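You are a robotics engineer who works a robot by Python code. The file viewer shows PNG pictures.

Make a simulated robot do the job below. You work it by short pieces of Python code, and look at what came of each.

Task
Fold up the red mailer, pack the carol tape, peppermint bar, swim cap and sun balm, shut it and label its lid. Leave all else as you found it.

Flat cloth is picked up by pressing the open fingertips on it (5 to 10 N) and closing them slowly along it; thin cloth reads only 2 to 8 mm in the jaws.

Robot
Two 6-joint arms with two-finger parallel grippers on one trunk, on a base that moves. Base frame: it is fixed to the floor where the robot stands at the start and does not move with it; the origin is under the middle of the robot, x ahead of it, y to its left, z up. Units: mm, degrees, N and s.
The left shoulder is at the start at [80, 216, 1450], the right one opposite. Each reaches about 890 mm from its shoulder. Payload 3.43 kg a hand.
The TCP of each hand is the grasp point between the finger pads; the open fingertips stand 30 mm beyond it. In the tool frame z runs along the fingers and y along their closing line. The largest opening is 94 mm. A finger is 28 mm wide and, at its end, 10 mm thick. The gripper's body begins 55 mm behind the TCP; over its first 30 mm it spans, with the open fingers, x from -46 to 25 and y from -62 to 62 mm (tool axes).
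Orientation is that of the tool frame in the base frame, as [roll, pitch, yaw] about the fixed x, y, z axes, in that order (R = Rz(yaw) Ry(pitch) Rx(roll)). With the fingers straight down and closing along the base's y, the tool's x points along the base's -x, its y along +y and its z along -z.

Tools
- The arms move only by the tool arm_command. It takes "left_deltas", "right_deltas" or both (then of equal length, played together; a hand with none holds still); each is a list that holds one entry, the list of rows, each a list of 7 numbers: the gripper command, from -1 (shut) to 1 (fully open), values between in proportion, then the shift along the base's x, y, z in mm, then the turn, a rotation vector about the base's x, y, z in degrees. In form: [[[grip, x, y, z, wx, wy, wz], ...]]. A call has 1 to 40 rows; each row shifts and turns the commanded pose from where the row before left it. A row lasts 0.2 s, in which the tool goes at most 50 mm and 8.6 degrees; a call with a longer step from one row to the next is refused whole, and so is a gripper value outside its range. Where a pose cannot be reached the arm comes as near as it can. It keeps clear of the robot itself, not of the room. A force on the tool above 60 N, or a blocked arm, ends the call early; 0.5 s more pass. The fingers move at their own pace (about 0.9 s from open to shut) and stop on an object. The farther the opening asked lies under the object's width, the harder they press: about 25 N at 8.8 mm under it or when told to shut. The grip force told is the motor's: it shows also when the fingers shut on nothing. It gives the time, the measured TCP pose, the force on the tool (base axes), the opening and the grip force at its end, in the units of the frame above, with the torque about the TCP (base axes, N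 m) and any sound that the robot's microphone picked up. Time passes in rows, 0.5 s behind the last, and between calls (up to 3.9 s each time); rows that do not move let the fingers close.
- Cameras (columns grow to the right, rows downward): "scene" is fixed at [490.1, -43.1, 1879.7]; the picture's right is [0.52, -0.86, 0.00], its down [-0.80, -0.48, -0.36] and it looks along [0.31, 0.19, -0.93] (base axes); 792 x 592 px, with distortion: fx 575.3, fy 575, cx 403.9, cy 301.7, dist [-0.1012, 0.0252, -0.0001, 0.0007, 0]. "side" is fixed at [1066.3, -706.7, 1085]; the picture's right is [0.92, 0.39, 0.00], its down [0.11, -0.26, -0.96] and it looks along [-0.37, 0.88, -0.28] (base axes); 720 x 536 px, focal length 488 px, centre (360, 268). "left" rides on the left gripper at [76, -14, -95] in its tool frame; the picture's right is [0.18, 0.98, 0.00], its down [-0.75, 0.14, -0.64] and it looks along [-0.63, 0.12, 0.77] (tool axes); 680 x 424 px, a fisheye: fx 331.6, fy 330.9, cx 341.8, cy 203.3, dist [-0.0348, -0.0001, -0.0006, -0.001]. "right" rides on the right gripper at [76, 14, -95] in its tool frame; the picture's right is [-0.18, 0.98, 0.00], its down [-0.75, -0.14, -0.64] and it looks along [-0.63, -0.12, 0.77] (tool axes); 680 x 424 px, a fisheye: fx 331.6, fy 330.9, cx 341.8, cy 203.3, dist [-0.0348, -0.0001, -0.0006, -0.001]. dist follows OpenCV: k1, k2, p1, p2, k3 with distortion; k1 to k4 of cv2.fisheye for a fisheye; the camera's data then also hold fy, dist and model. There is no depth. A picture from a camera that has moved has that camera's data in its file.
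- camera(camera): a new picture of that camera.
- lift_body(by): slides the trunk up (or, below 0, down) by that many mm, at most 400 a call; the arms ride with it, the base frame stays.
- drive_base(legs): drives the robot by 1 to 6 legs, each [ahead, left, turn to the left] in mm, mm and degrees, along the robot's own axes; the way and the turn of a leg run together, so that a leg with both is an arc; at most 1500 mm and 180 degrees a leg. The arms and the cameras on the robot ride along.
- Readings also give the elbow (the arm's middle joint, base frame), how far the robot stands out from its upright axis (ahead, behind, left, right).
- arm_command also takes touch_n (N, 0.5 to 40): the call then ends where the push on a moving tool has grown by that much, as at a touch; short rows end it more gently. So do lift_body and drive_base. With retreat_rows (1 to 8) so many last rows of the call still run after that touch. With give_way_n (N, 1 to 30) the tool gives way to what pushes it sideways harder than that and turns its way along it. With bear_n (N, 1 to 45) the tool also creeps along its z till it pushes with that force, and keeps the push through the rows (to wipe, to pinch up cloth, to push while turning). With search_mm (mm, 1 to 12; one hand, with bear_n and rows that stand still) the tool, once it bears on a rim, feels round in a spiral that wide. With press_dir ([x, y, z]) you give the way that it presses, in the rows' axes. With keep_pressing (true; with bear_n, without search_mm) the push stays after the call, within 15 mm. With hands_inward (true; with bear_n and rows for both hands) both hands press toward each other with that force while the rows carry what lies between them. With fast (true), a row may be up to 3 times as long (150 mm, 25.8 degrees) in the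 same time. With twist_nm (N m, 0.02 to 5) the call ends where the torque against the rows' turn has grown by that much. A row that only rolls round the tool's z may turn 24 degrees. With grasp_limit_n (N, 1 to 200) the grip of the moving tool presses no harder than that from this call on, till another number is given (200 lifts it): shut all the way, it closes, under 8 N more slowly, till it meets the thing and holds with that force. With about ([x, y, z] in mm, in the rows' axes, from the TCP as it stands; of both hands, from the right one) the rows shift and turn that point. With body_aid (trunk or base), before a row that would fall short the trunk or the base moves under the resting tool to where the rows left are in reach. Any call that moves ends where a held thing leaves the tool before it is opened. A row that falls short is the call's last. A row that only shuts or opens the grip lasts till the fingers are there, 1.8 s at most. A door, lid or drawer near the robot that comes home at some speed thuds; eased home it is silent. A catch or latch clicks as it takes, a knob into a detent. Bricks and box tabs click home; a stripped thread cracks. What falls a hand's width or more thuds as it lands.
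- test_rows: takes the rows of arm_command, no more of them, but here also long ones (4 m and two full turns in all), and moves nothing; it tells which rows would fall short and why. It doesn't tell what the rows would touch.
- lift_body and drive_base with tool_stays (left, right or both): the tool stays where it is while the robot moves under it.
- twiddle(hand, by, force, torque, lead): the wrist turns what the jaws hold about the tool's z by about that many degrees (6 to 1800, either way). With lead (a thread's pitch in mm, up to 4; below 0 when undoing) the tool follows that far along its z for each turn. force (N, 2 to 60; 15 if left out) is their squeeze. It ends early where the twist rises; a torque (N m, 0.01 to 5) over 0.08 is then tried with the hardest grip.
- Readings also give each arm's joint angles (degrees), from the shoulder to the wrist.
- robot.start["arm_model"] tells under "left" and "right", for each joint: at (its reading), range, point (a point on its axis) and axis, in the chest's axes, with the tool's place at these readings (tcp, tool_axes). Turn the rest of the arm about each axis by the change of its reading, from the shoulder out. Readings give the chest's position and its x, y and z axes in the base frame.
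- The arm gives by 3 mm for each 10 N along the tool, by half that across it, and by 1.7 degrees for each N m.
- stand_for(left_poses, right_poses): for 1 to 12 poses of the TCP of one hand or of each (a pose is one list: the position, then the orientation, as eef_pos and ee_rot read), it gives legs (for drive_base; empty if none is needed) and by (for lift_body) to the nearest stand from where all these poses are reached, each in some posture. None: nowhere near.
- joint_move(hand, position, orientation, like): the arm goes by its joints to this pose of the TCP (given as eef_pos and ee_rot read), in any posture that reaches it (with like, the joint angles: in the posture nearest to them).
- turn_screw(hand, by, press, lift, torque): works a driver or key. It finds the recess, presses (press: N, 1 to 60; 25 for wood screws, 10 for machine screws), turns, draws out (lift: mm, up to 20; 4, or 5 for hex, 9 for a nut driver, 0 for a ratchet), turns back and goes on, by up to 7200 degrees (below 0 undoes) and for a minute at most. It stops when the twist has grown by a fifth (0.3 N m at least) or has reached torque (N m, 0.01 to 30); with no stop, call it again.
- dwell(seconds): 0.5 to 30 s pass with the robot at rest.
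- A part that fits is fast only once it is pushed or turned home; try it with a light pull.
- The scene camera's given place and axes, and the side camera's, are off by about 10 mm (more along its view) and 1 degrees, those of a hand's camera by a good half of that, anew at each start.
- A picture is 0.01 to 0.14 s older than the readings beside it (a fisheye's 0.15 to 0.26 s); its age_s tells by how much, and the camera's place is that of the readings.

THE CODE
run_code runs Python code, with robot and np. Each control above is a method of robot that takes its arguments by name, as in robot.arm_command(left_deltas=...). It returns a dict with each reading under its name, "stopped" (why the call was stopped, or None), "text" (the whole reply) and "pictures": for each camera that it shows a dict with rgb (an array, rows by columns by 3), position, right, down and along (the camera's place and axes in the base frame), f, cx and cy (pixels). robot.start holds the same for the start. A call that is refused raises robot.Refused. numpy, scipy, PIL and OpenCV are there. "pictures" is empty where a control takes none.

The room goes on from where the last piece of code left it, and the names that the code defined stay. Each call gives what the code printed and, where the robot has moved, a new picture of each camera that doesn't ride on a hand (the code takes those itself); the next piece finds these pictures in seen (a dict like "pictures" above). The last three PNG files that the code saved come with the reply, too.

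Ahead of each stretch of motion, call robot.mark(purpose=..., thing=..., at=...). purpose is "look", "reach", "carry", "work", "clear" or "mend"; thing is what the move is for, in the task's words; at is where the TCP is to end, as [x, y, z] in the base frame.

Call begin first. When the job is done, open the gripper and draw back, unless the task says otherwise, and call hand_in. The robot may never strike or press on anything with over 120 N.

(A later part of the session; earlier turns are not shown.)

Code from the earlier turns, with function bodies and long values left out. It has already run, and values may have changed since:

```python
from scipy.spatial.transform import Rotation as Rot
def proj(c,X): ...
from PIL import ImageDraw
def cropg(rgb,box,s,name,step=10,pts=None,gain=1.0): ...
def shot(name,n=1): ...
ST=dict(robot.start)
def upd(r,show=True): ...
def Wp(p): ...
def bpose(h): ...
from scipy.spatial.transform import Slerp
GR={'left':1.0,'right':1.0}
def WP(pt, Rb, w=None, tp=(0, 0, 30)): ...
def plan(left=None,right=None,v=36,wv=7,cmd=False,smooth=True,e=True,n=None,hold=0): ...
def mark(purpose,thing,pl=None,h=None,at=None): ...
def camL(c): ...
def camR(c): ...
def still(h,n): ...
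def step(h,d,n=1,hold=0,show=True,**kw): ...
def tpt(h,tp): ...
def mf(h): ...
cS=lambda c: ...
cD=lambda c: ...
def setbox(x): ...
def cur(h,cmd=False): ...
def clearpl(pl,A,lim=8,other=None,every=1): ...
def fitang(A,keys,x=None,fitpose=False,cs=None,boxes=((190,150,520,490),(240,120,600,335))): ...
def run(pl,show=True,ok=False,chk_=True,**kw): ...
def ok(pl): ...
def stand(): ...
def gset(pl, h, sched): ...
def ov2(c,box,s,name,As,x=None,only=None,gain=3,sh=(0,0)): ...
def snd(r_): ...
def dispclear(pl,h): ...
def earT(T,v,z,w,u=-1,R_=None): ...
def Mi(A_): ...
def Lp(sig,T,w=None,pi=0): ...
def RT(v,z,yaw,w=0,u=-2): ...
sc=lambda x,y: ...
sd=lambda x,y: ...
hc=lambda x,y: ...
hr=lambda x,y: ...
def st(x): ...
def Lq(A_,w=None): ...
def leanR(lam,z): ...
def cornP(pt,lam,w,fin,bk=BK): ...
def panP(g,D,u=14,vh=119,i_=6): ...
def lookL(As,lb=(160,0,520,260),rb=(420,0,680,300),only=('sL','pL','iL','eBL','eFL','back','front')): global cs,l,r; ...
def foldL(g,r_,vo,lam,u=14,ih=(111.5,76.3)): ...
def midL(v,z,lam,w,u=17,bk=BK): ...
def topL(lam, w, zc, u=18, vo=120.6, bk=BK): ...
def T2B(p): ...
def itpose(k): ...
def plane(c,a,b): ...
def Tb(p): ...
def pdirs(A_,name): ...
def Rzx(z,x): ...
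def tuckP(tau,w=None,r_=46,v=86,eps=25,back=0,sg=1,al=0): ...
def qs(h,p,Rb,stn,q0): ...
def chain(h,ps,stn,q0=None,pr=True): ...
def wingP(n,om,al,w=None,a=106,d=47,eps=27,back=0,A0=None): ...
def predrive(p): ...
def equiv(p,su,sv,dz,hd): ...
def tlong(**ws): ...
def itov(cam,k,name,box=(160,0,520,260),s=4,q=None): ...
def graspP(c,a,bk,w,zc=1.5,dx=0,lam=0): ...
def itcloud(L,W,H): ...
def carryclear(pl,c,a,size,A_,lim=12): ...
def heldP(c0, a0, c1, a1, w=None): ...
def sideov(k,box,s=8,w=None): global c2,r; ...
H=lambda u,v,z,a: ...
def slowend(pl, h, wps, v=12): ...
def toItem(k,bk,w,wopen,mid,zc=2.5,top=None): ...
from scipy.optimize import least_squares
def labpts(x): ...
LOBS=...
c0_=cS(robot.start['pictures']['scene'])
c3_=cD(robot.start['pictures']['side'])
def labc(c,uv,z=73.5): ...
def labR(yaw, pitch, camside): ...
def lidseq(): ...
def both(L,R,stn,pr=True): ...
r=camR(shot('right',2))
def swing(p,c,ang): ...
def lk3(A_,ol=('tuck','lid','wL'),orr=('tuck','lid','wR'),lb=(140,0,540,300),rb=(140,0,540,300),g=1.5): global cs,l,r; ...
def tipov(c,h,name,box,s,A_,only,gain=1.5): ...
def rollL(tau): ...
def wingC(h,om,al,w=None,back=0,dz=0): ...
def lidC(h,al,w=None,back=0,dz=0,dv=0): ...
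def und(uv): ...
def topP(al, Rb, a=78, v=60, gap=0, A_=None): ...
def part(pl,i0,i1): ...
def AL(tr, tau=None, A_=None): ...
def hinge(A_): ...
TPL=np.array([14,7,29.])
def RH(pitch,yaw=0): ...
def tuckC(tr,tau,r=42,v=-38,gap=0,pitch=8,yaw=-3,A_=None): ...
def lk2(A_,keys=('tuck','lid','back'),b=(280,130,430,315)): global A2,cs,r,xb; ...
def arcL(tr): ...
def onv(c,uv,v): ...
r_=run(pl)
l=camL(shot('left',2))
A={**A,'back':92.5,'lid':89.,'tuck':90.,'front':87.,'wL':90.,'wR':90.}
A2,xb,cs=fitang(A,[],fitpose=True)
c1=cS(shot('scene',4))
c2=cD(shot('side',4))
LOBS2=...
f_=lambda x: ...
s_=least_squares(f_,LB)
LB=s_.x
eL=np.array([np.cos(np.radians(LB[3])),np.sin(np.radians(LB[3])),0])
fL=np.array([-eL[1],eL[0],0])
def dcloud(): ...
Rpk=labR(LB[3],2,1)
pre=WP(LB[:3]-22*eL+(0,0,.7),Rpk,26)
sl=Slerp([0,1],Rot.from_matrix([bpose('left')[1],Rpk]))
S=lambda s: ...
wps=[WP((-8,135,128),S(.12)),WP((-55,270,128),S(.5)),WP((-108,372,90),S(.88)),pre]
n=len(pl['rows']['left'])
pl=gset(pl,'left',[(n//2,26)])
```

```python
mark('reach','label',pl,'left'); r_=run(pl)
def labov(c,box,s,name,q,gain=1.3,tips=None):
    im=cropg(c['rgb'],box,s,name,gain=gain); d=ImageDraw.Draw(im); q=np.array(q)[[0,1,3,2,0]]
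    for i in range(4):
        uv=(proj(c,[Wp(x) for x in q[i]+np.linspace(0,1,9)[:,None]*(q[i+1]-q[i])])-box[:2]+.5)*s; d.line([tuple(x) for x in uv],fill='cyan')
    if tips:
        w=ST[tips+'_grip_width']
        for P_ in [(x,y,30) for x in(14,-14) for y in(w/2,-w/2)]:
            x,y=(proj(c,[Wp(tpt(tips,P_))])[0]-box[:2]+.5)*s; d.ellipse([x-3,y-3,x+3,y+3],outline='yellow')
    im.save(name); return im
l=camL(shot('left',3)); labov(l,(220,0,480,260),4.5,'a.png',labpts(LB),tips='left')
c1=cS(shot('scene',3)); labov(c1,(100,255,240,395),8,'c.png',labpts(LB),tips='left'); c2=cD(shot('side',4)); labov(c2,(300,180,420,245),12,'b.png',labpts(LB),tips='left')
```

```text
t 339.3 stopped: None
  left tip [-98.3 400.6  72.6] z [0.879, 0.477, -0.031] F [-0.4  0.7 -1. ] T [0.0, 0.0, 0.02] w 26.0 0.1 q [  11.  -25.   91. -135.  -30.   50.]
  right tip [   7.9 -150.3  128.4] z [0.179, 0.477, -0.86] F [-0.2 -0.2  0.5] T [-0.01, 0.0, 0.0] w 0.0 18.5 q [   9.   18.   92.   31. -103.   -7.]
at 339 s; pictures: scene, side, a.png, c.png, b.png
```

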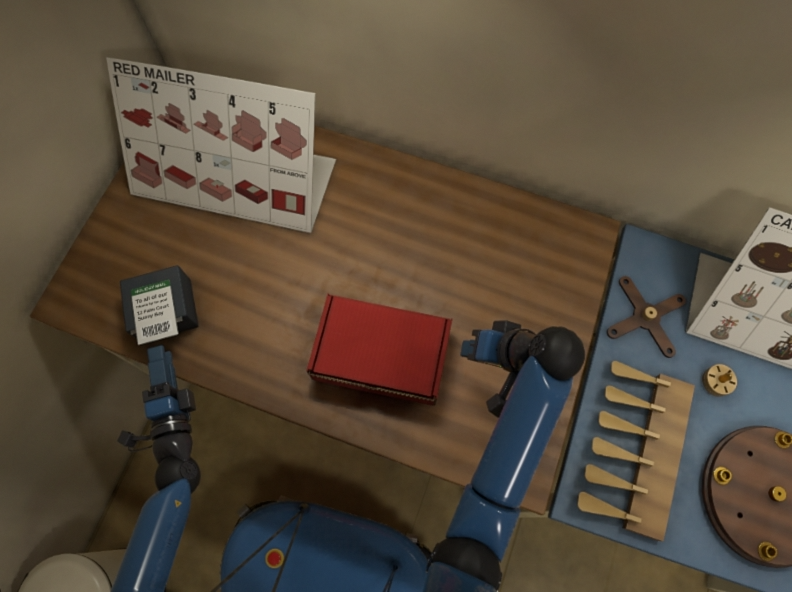

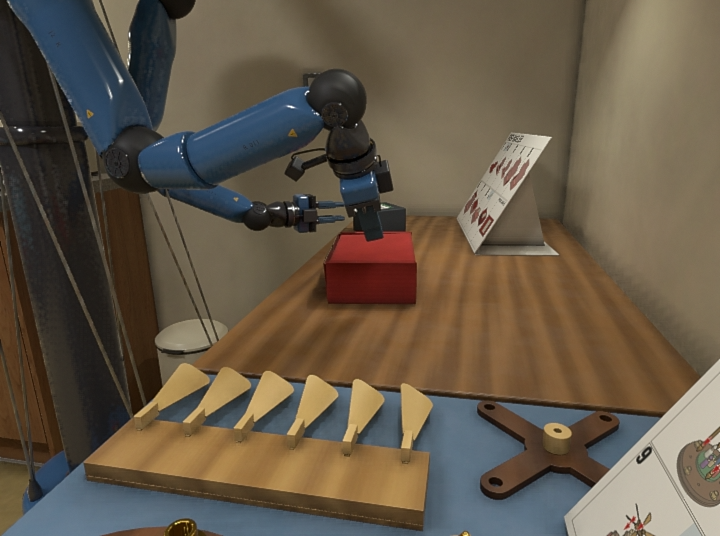

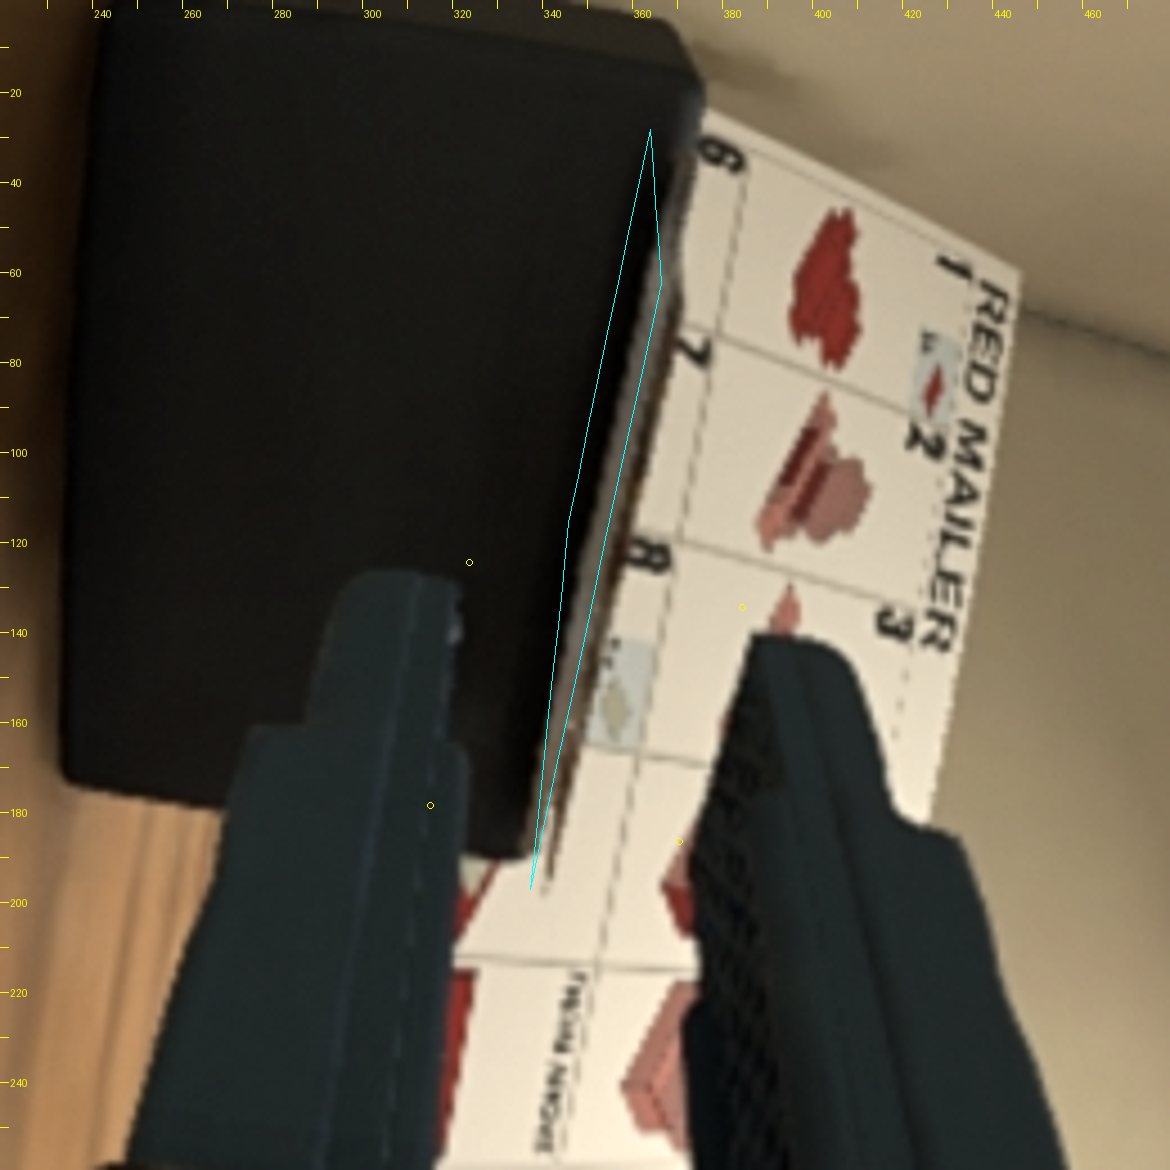

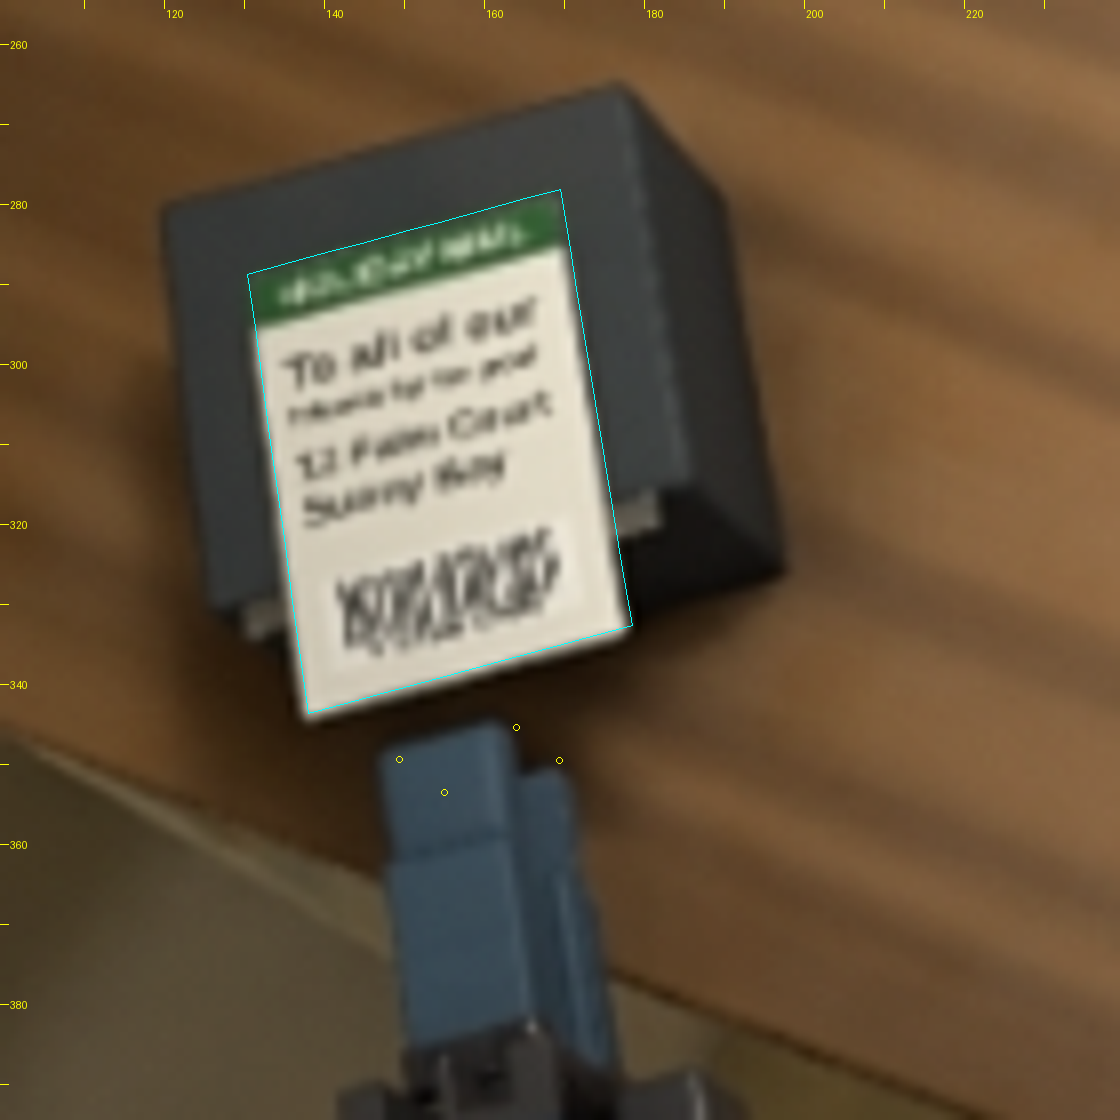

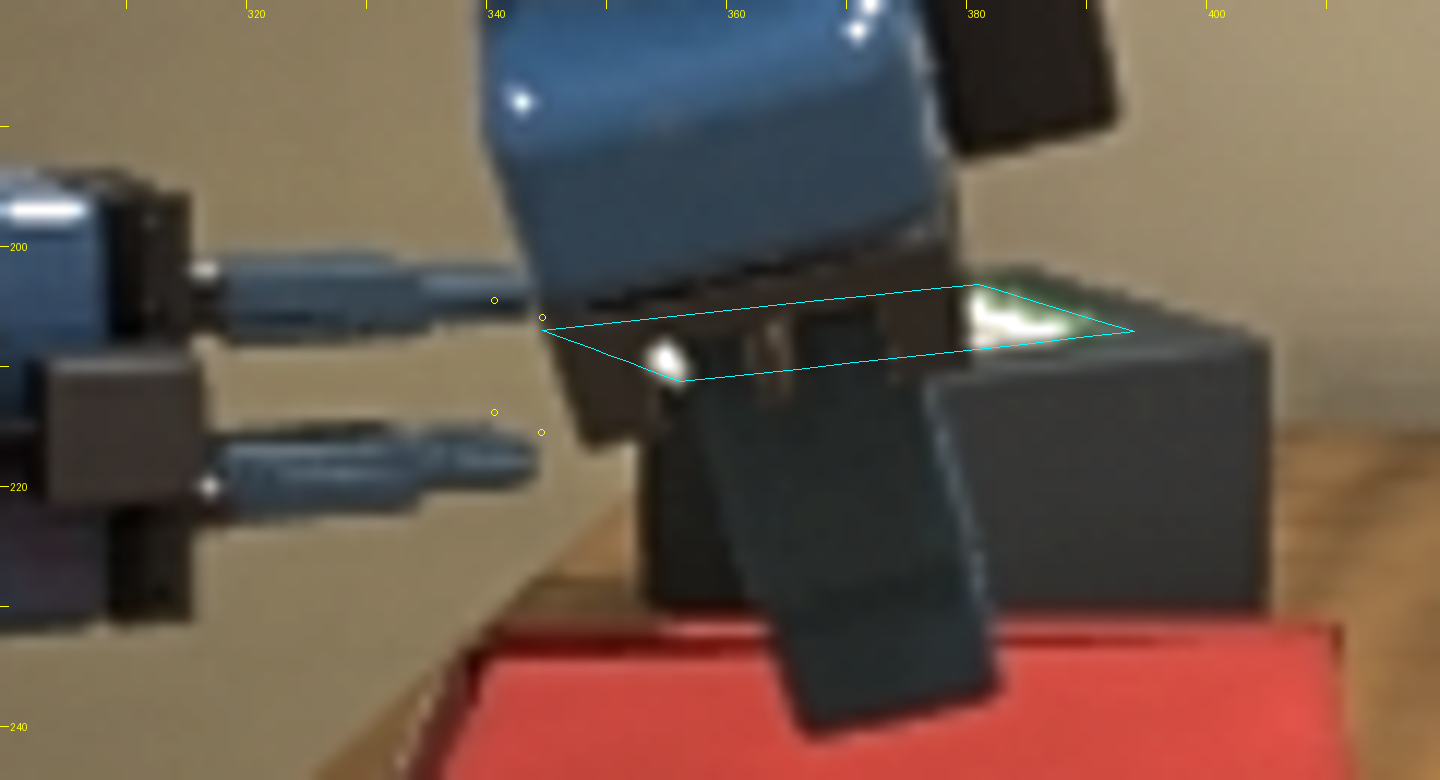

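```python
Rpk=labR(LB[3],1,1); tip=np.r_[LB[:2],74.7]+19.5*eL
pl=plan(left=[WP(tip,Rpk,26)],v=10,hold=1); print(len(pl['rows']['left']),ok(pl))
mark('reach','label',pl,'left'); r_=run(pl,touch_n=3); print((tpt('left',(0,0,30))-tip).round(1))
l=camL(shot('left',3)); labov(l,(220,0,480,300),4,'a.png',labpts(LB)+(0,0,1.5),tips='left',gain=2)
c1=cS(shot('scene',3)); labov(c1,(100,255,240,395),8,'c.png',labpts(LB),tips='left')
```

```text
7 True
t 341.5 stopped: None
  left tip [-62.3 418.8  75.1] z [0.877, 0.48, -0.023] F [-0.1 -0.3  0.3] T [-0.01, -0.02, -0.02] w 26.0 0.0 q [  15.  -20.   87. -139.  -27.   53.]
  right tip [   7.9 -150.3  128.4] z [0.179, 0.477, -0.86] F [0.  0.3 0. ] T [-0.01, 0.0, -0.04] w 0.0 17.6 q [   9.   18.   92.   31. -103.   -7.]
[-1.3 -0.8  0.4]
at 342 s; pictures: scene, side, a.png, c.png
```

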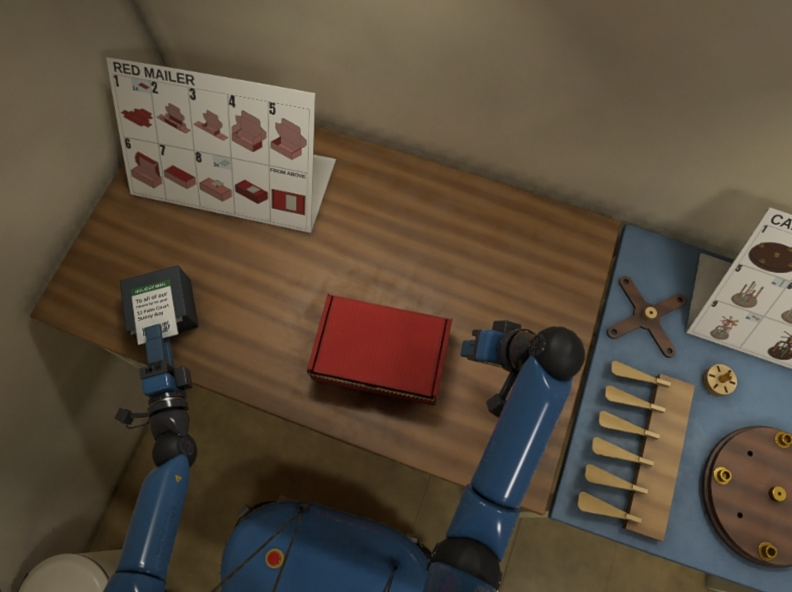

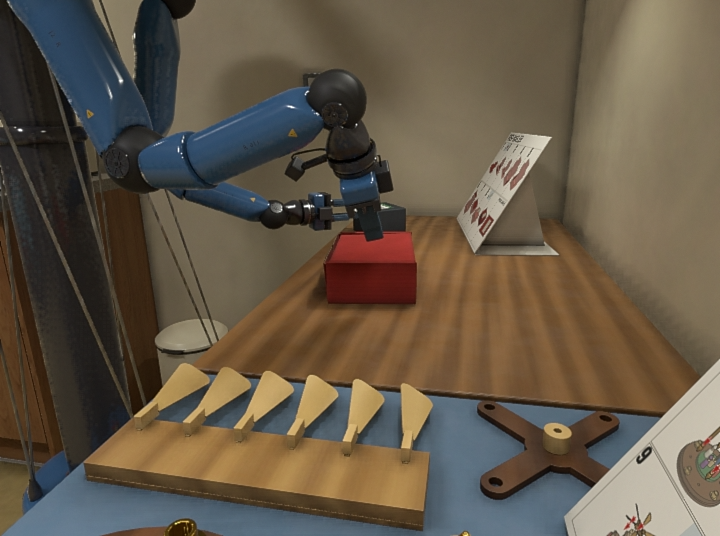

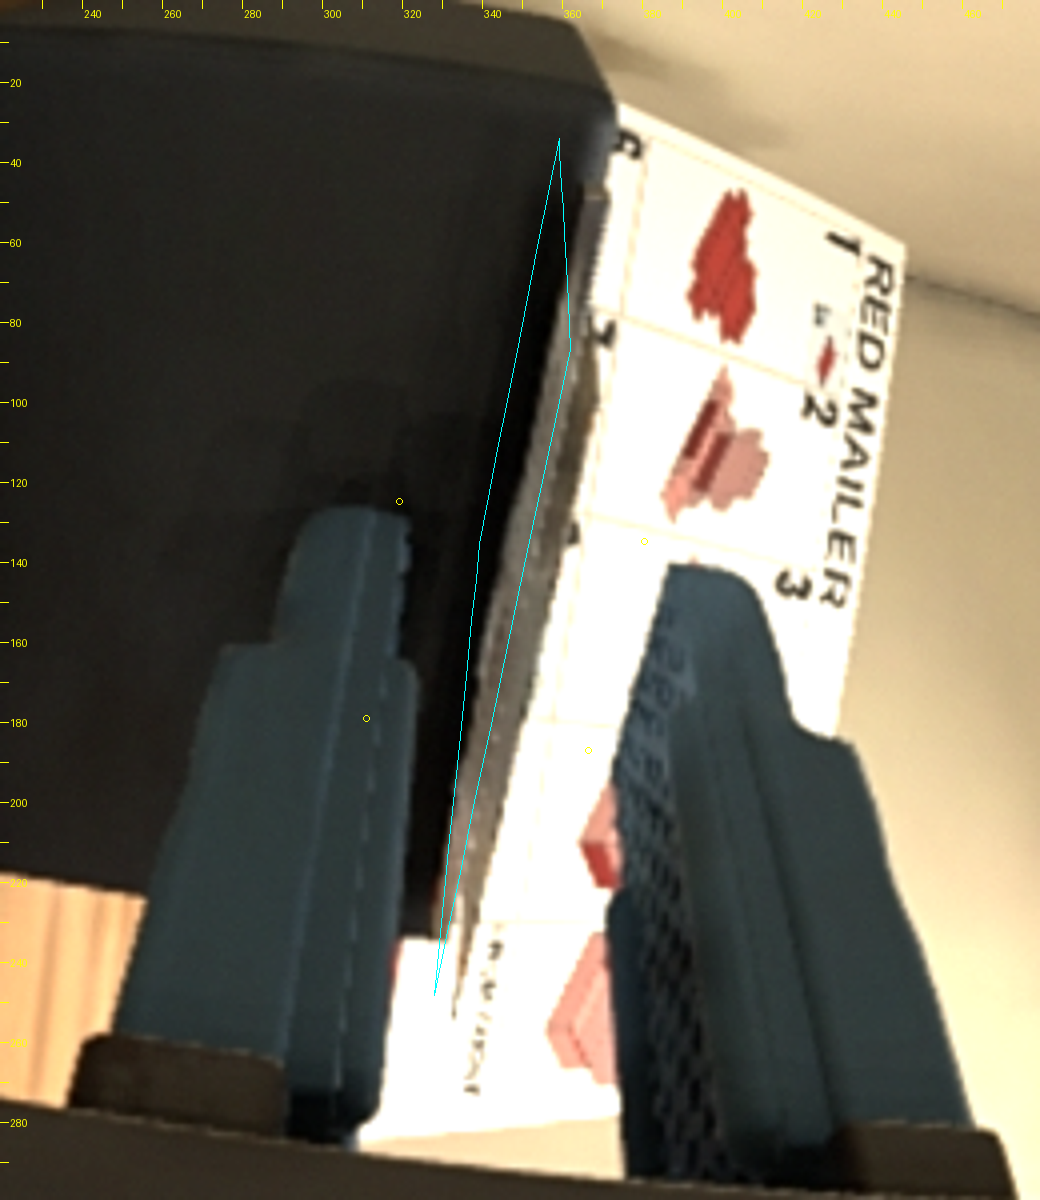

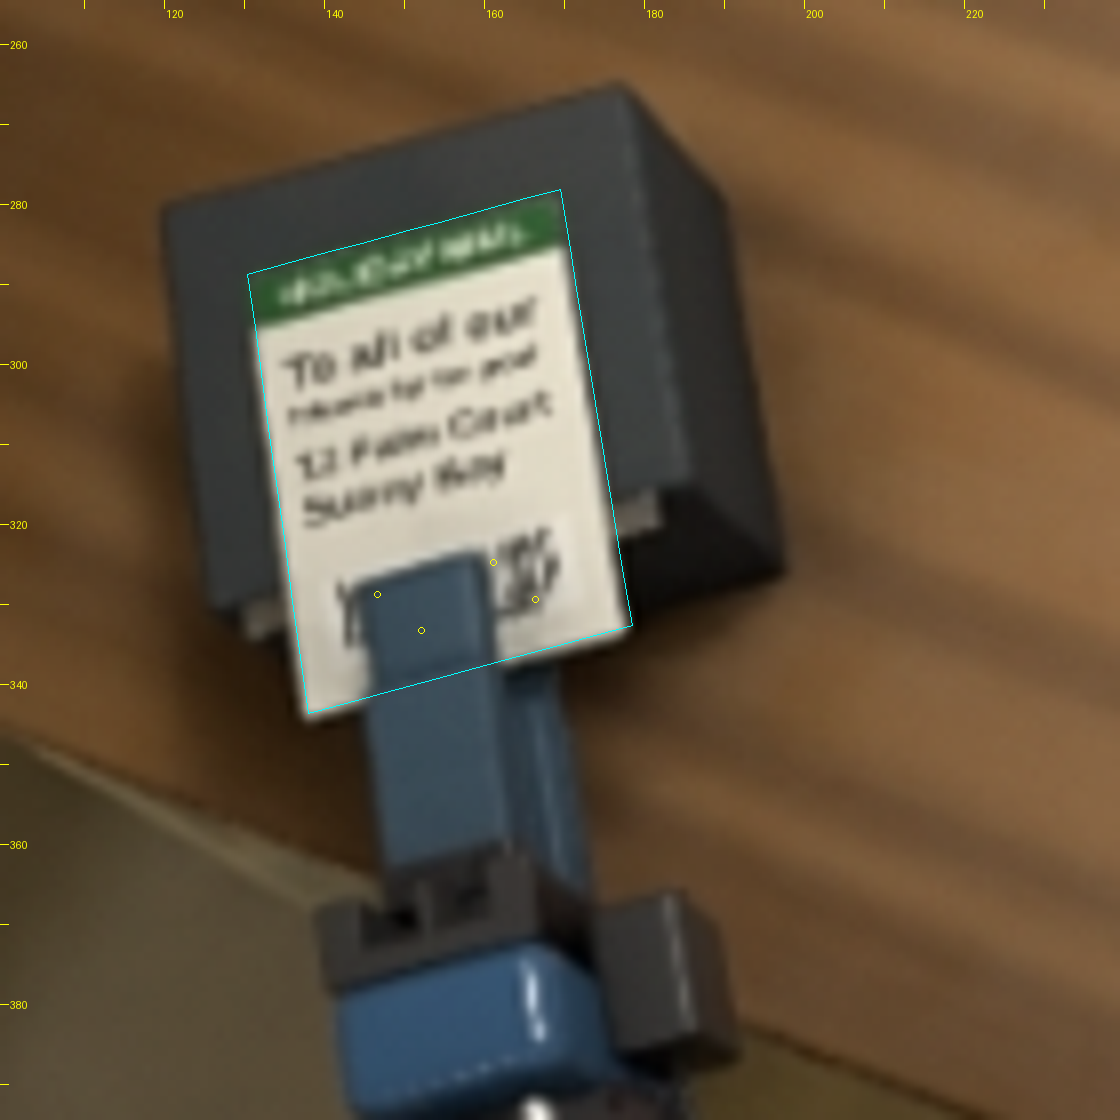

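```python
mark('reach','label',at=bpose('left')[0]); GR['left']=-1.
r_=upd(robot.arm_command(left_deltas=[still('left',3)])); print(mf('left'),snd(r_))
l=camL(shot('left',3)); labov(l,(220,0,480,300),4,'a.png',labpts(LB)+(0,0,1.5),tips='left',gain=2)
c1=cS(shot('scene',3)); labov(c1,(100,255,240,395),8,'c.png',labpts(LB),tips='left')
```

```text
t 342.7 stopped: None
  left tip [-61.3 418.5  76.3] z [0.878, 0.479, -0.01] F [1.  0.8 2.6] T [0.04, -0.09, 0.06] w 0.5 25.1 q [  15.  -19.   87. -140.  -27.   54.]
  right tip [   7.6 -150.4  128.5] z [0.179, 0.477, -0.86] F [-0.2 -0.3  0.2] T [0.01, -0.01, -0.02] w 0.0 17.4 q [   9.   18.   92.   31. -103.   -7.]
[-0.3  0.2  1.8] []
at 343 s; pictures: scene, side, a.png, c.png
```

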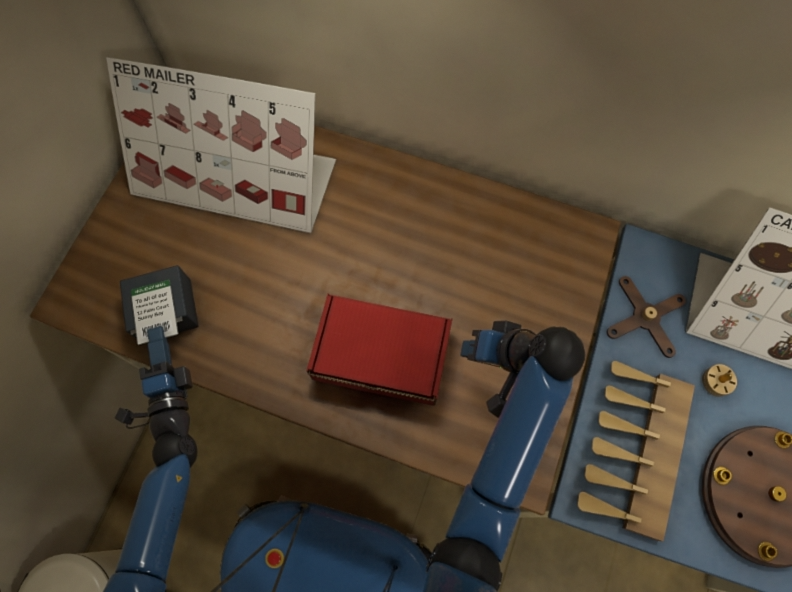

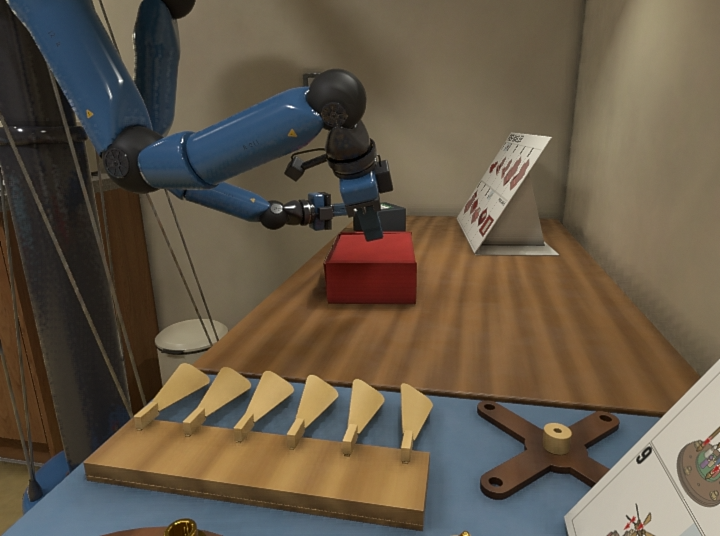

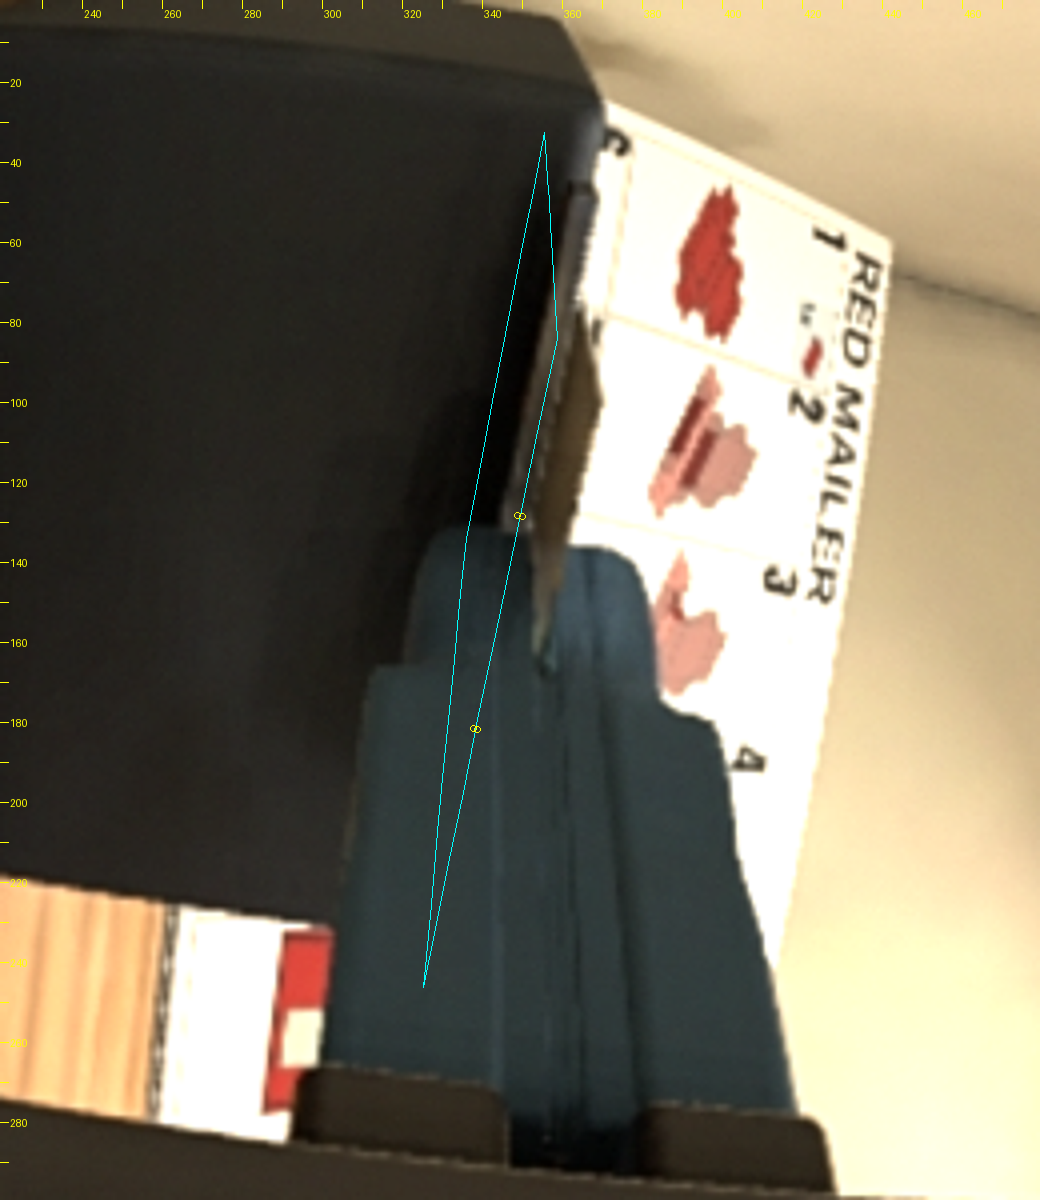

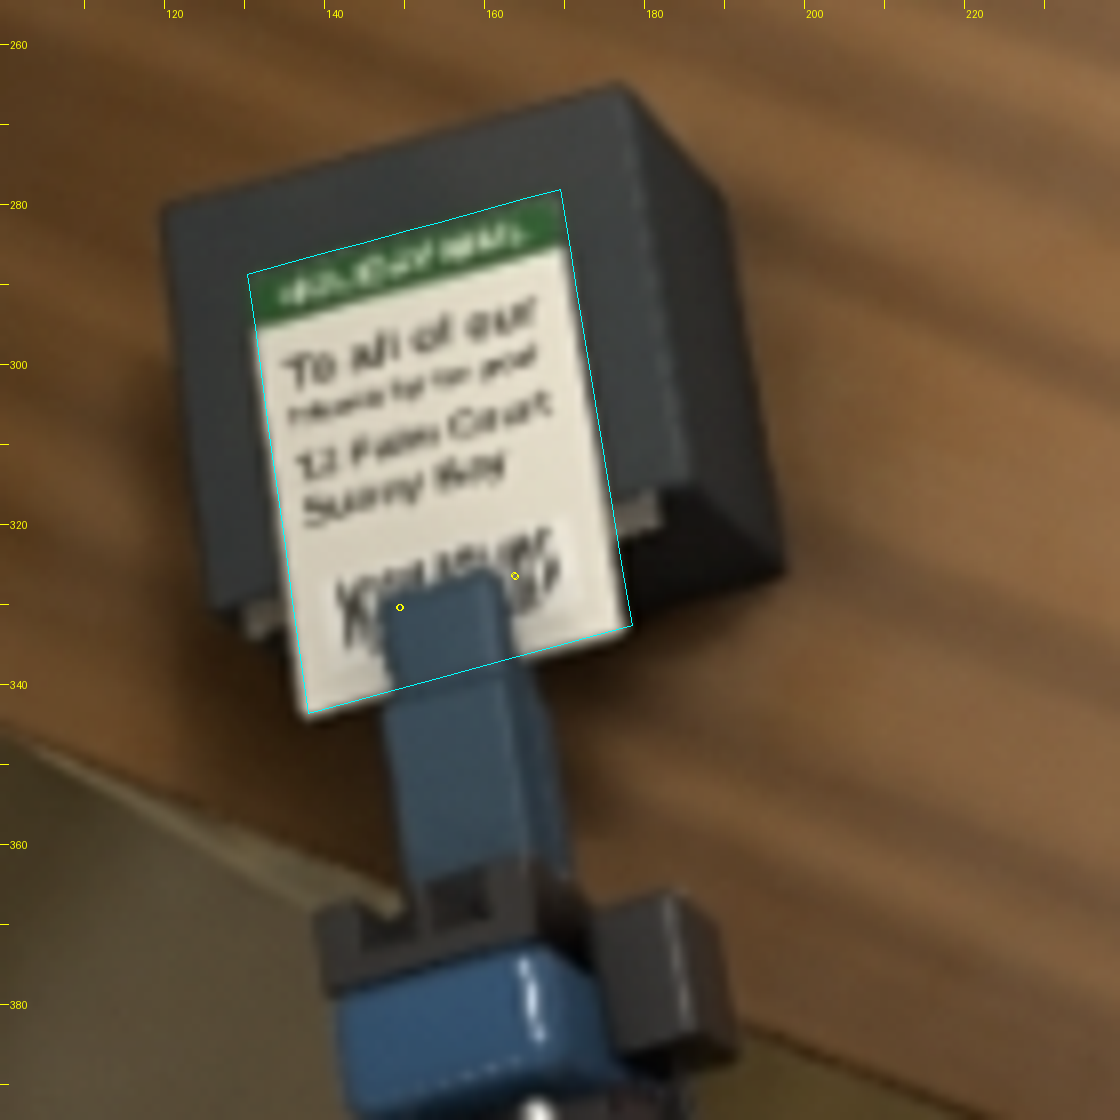

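```python
pL1,RL1=bpose('left'); LQ=(labpts(LB)+(0,0,2.3)-pL1)@RL1; print(LQ.round(1))
d=-eL*20+(0,0,16); mark('carry','label',at=pL1+d)
r_=step('left',d,n=6,hold=2,touch_n=8); print(mf('left'),snd(r_))
def lkl(lb=(220,0,480,300),sb=(100,255,240,395)):
    global l,r,c1,c2
    p,R_=bpose('left'); q=LQ@R_.T+p; l=camL(shot('left',2)); labov(l,lb,1100/(lb[3]-lb[1]),'a.png',q,tips='left',gain=1.6)
    c1=cS(shot('scene',3)); labov(c1,sb,1100/(sb[3]-sb[1]),'c.png',q,tips='left'); r=camR(shot('right',2)); c2=cD(shot('side',3)); return q
q=lkl(); labov(c2,(300,170,420,245),12,'b.png',q);
```

```text
[[-38.4  -1.   11.3]
 [ 40.1  -1.1  11.3]
 [-38.5   1.5 126.4]
 [ 40.    1.4 126.4]]
t 344.5 stopped: None
  left tip [-78.9 409.8  90.3] z [0.879, 0.477, -0.016] F [ 0.1 -0.   0.4] T [-0.02, -0.0, -0.01] w 0.5 24.9 q [  13.  -23.   93. -134.  -27.   48.]
  right tip [   7.9 -150.3  128.4] z [0.179, 0.477, -0.86] F [-0.1  0.1  0.8] T [-0.0, -0.04, -0.02] w 0.0 17.6 q [   9.   18.   92.   31. -103.   -7.]
[ 0.2  0.1 -0.2] []
at 345 s; pictures: scene, side, a.png, c.png, b.png
```

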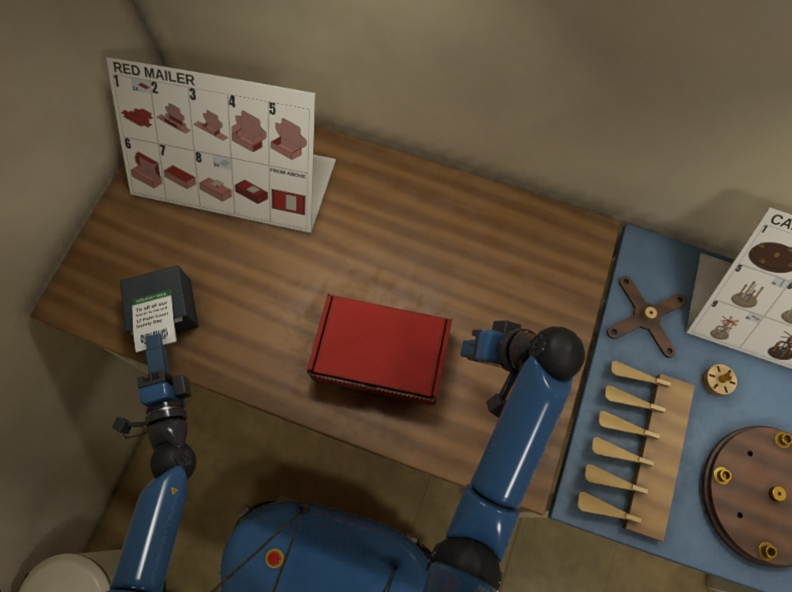

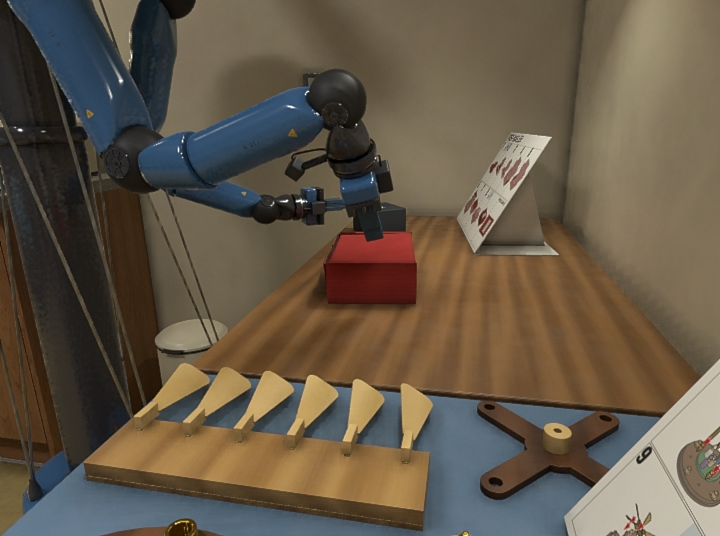

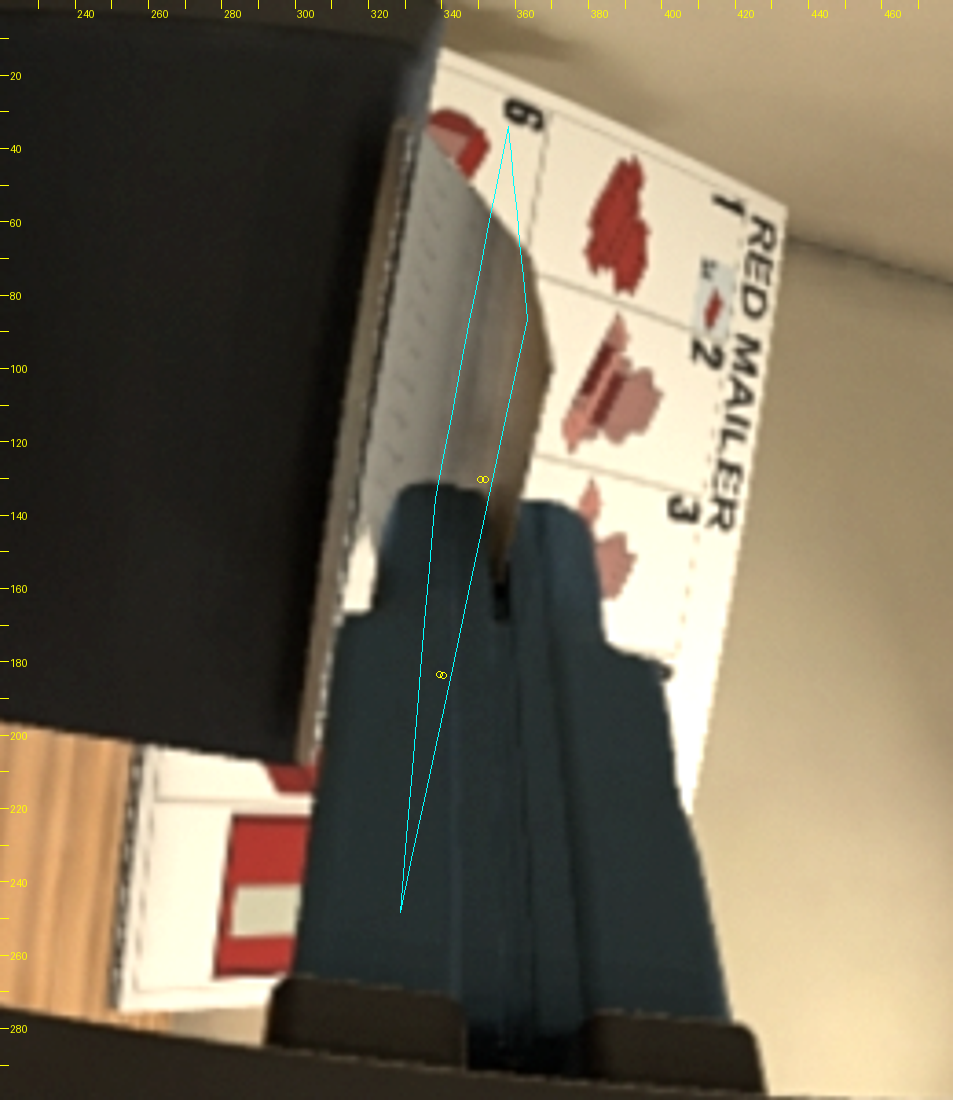

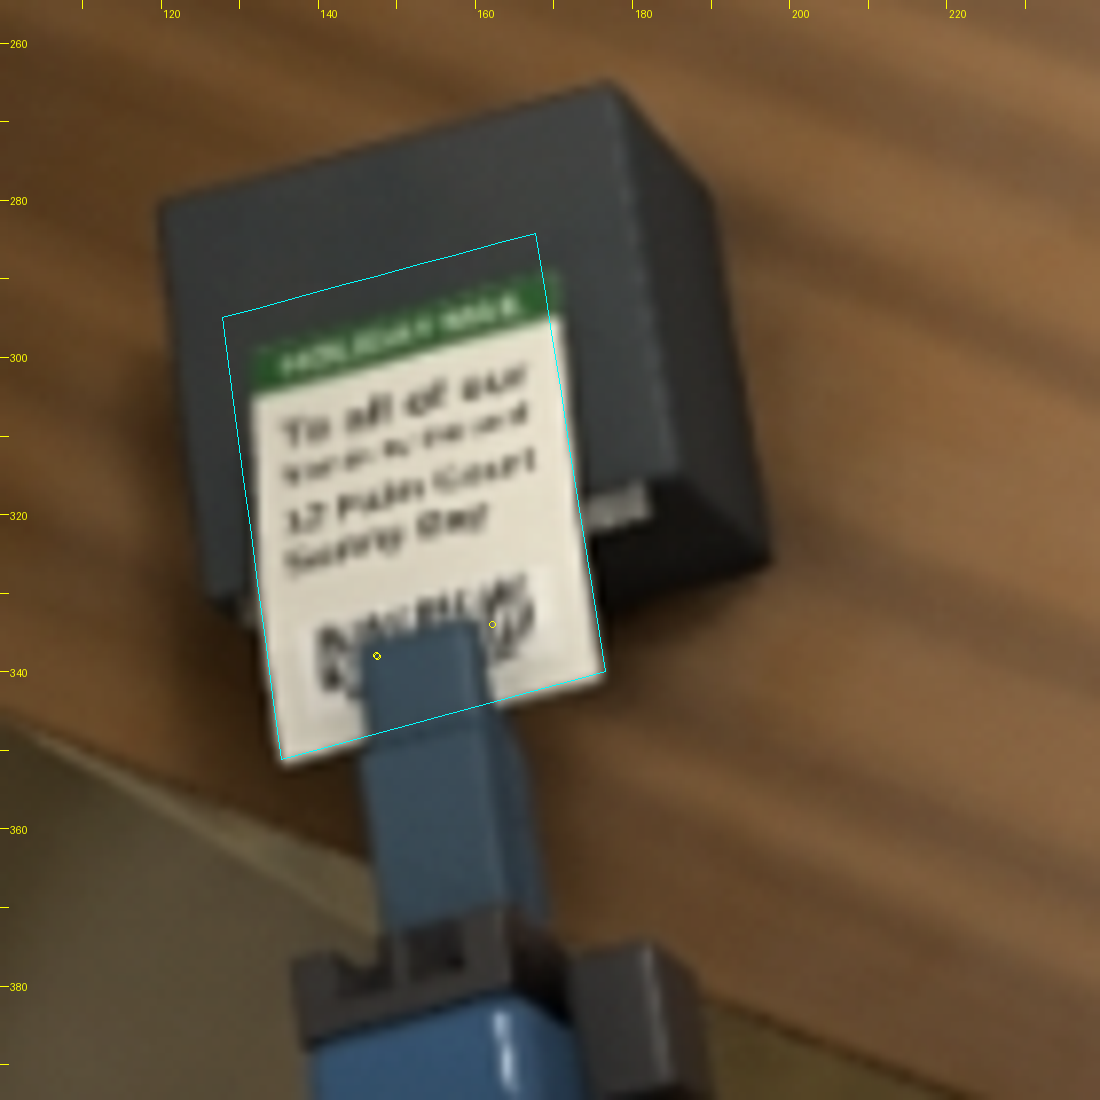

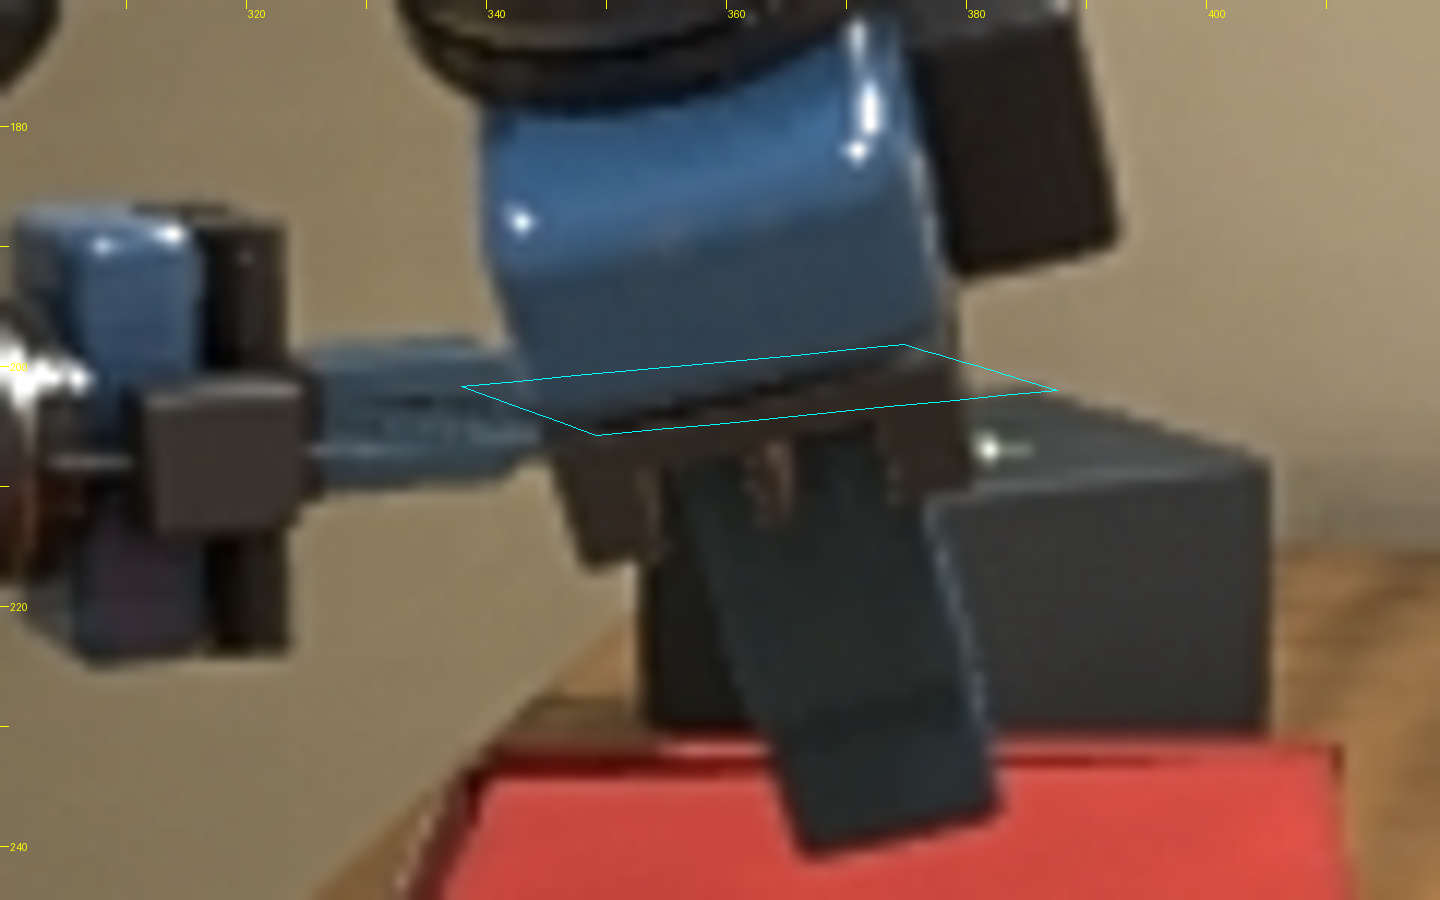

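```python
t=tpt('left',(0,0,30))
wps=[WP(t-eL*4+(0,0,45),labR(27,1,1)),WP((-72,345,178),labR(20,2,1)),WP((-58,220,188),labR(10,3,1)),WP((-48,110,184),labR(3,4,1))]
pl=plan(left=wps,v=34,wv=6,hold=2); print(len(pl['rows']['left']),ok(pl)); chain('left',list(zip(*pl['sm']['left'][:2])),(*stand(),0)); print(np.round([p+30*R[:,2] for p,R in zip(*pl['sm']['left'][:2])]).tolist())
print(tlong(left=wps+[WP((-42,-19,150),labR(0,4,1)),WP((-38,-19,100),labR(0,4,1)),WP((-38,-19,92),labR(0,10,1)),WP((-75,-19,100),labR(0,10,1))]))
```

```text
14 True
   left [8, -22, 92, -131, -28, 44] [8, -23, 96, -128, -25, 41] [9, -25, 103, -121, -20, 33] [6, -27, 109, -109, -19, 21] [-2, -28, 113, -97, -22, 8] [-8, -27, 114, -93, -26, 4] [-16, -27, 114, -89, -30, 1] [-22, -25, 114, -87, -35, -1] [-29, -24, 113, -86, -38, -3] [-34, -21, 112, -84, -42, -4] [-39, -19, 110, -84, -44, -5] [-42, -16, 108, -83, -46, -6] [-43, -16, 107, -83, -46, -6]
[[-79.0, 410.0, 90.0], [-81.0, 409.0, 107.0], [-82.0, 407.0, 138.0], [-78.0, 385.0, 162.0], [-73.0, 349.0, 177.0], [-68.0, 317.0, 182.0], [-64.0, 283.0, 186.0], [-61.0, 247.0, 188.0], [-57.0, 213.0, 188.0], [-54.0, 178.0, 188.0], [-51.0, 144.0, 186.0], [-49.0, 120.0, 185.0], [-48.0, 110.0, 184.0]]
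every row is in reach
at 345 s; pictures: scene, side
```

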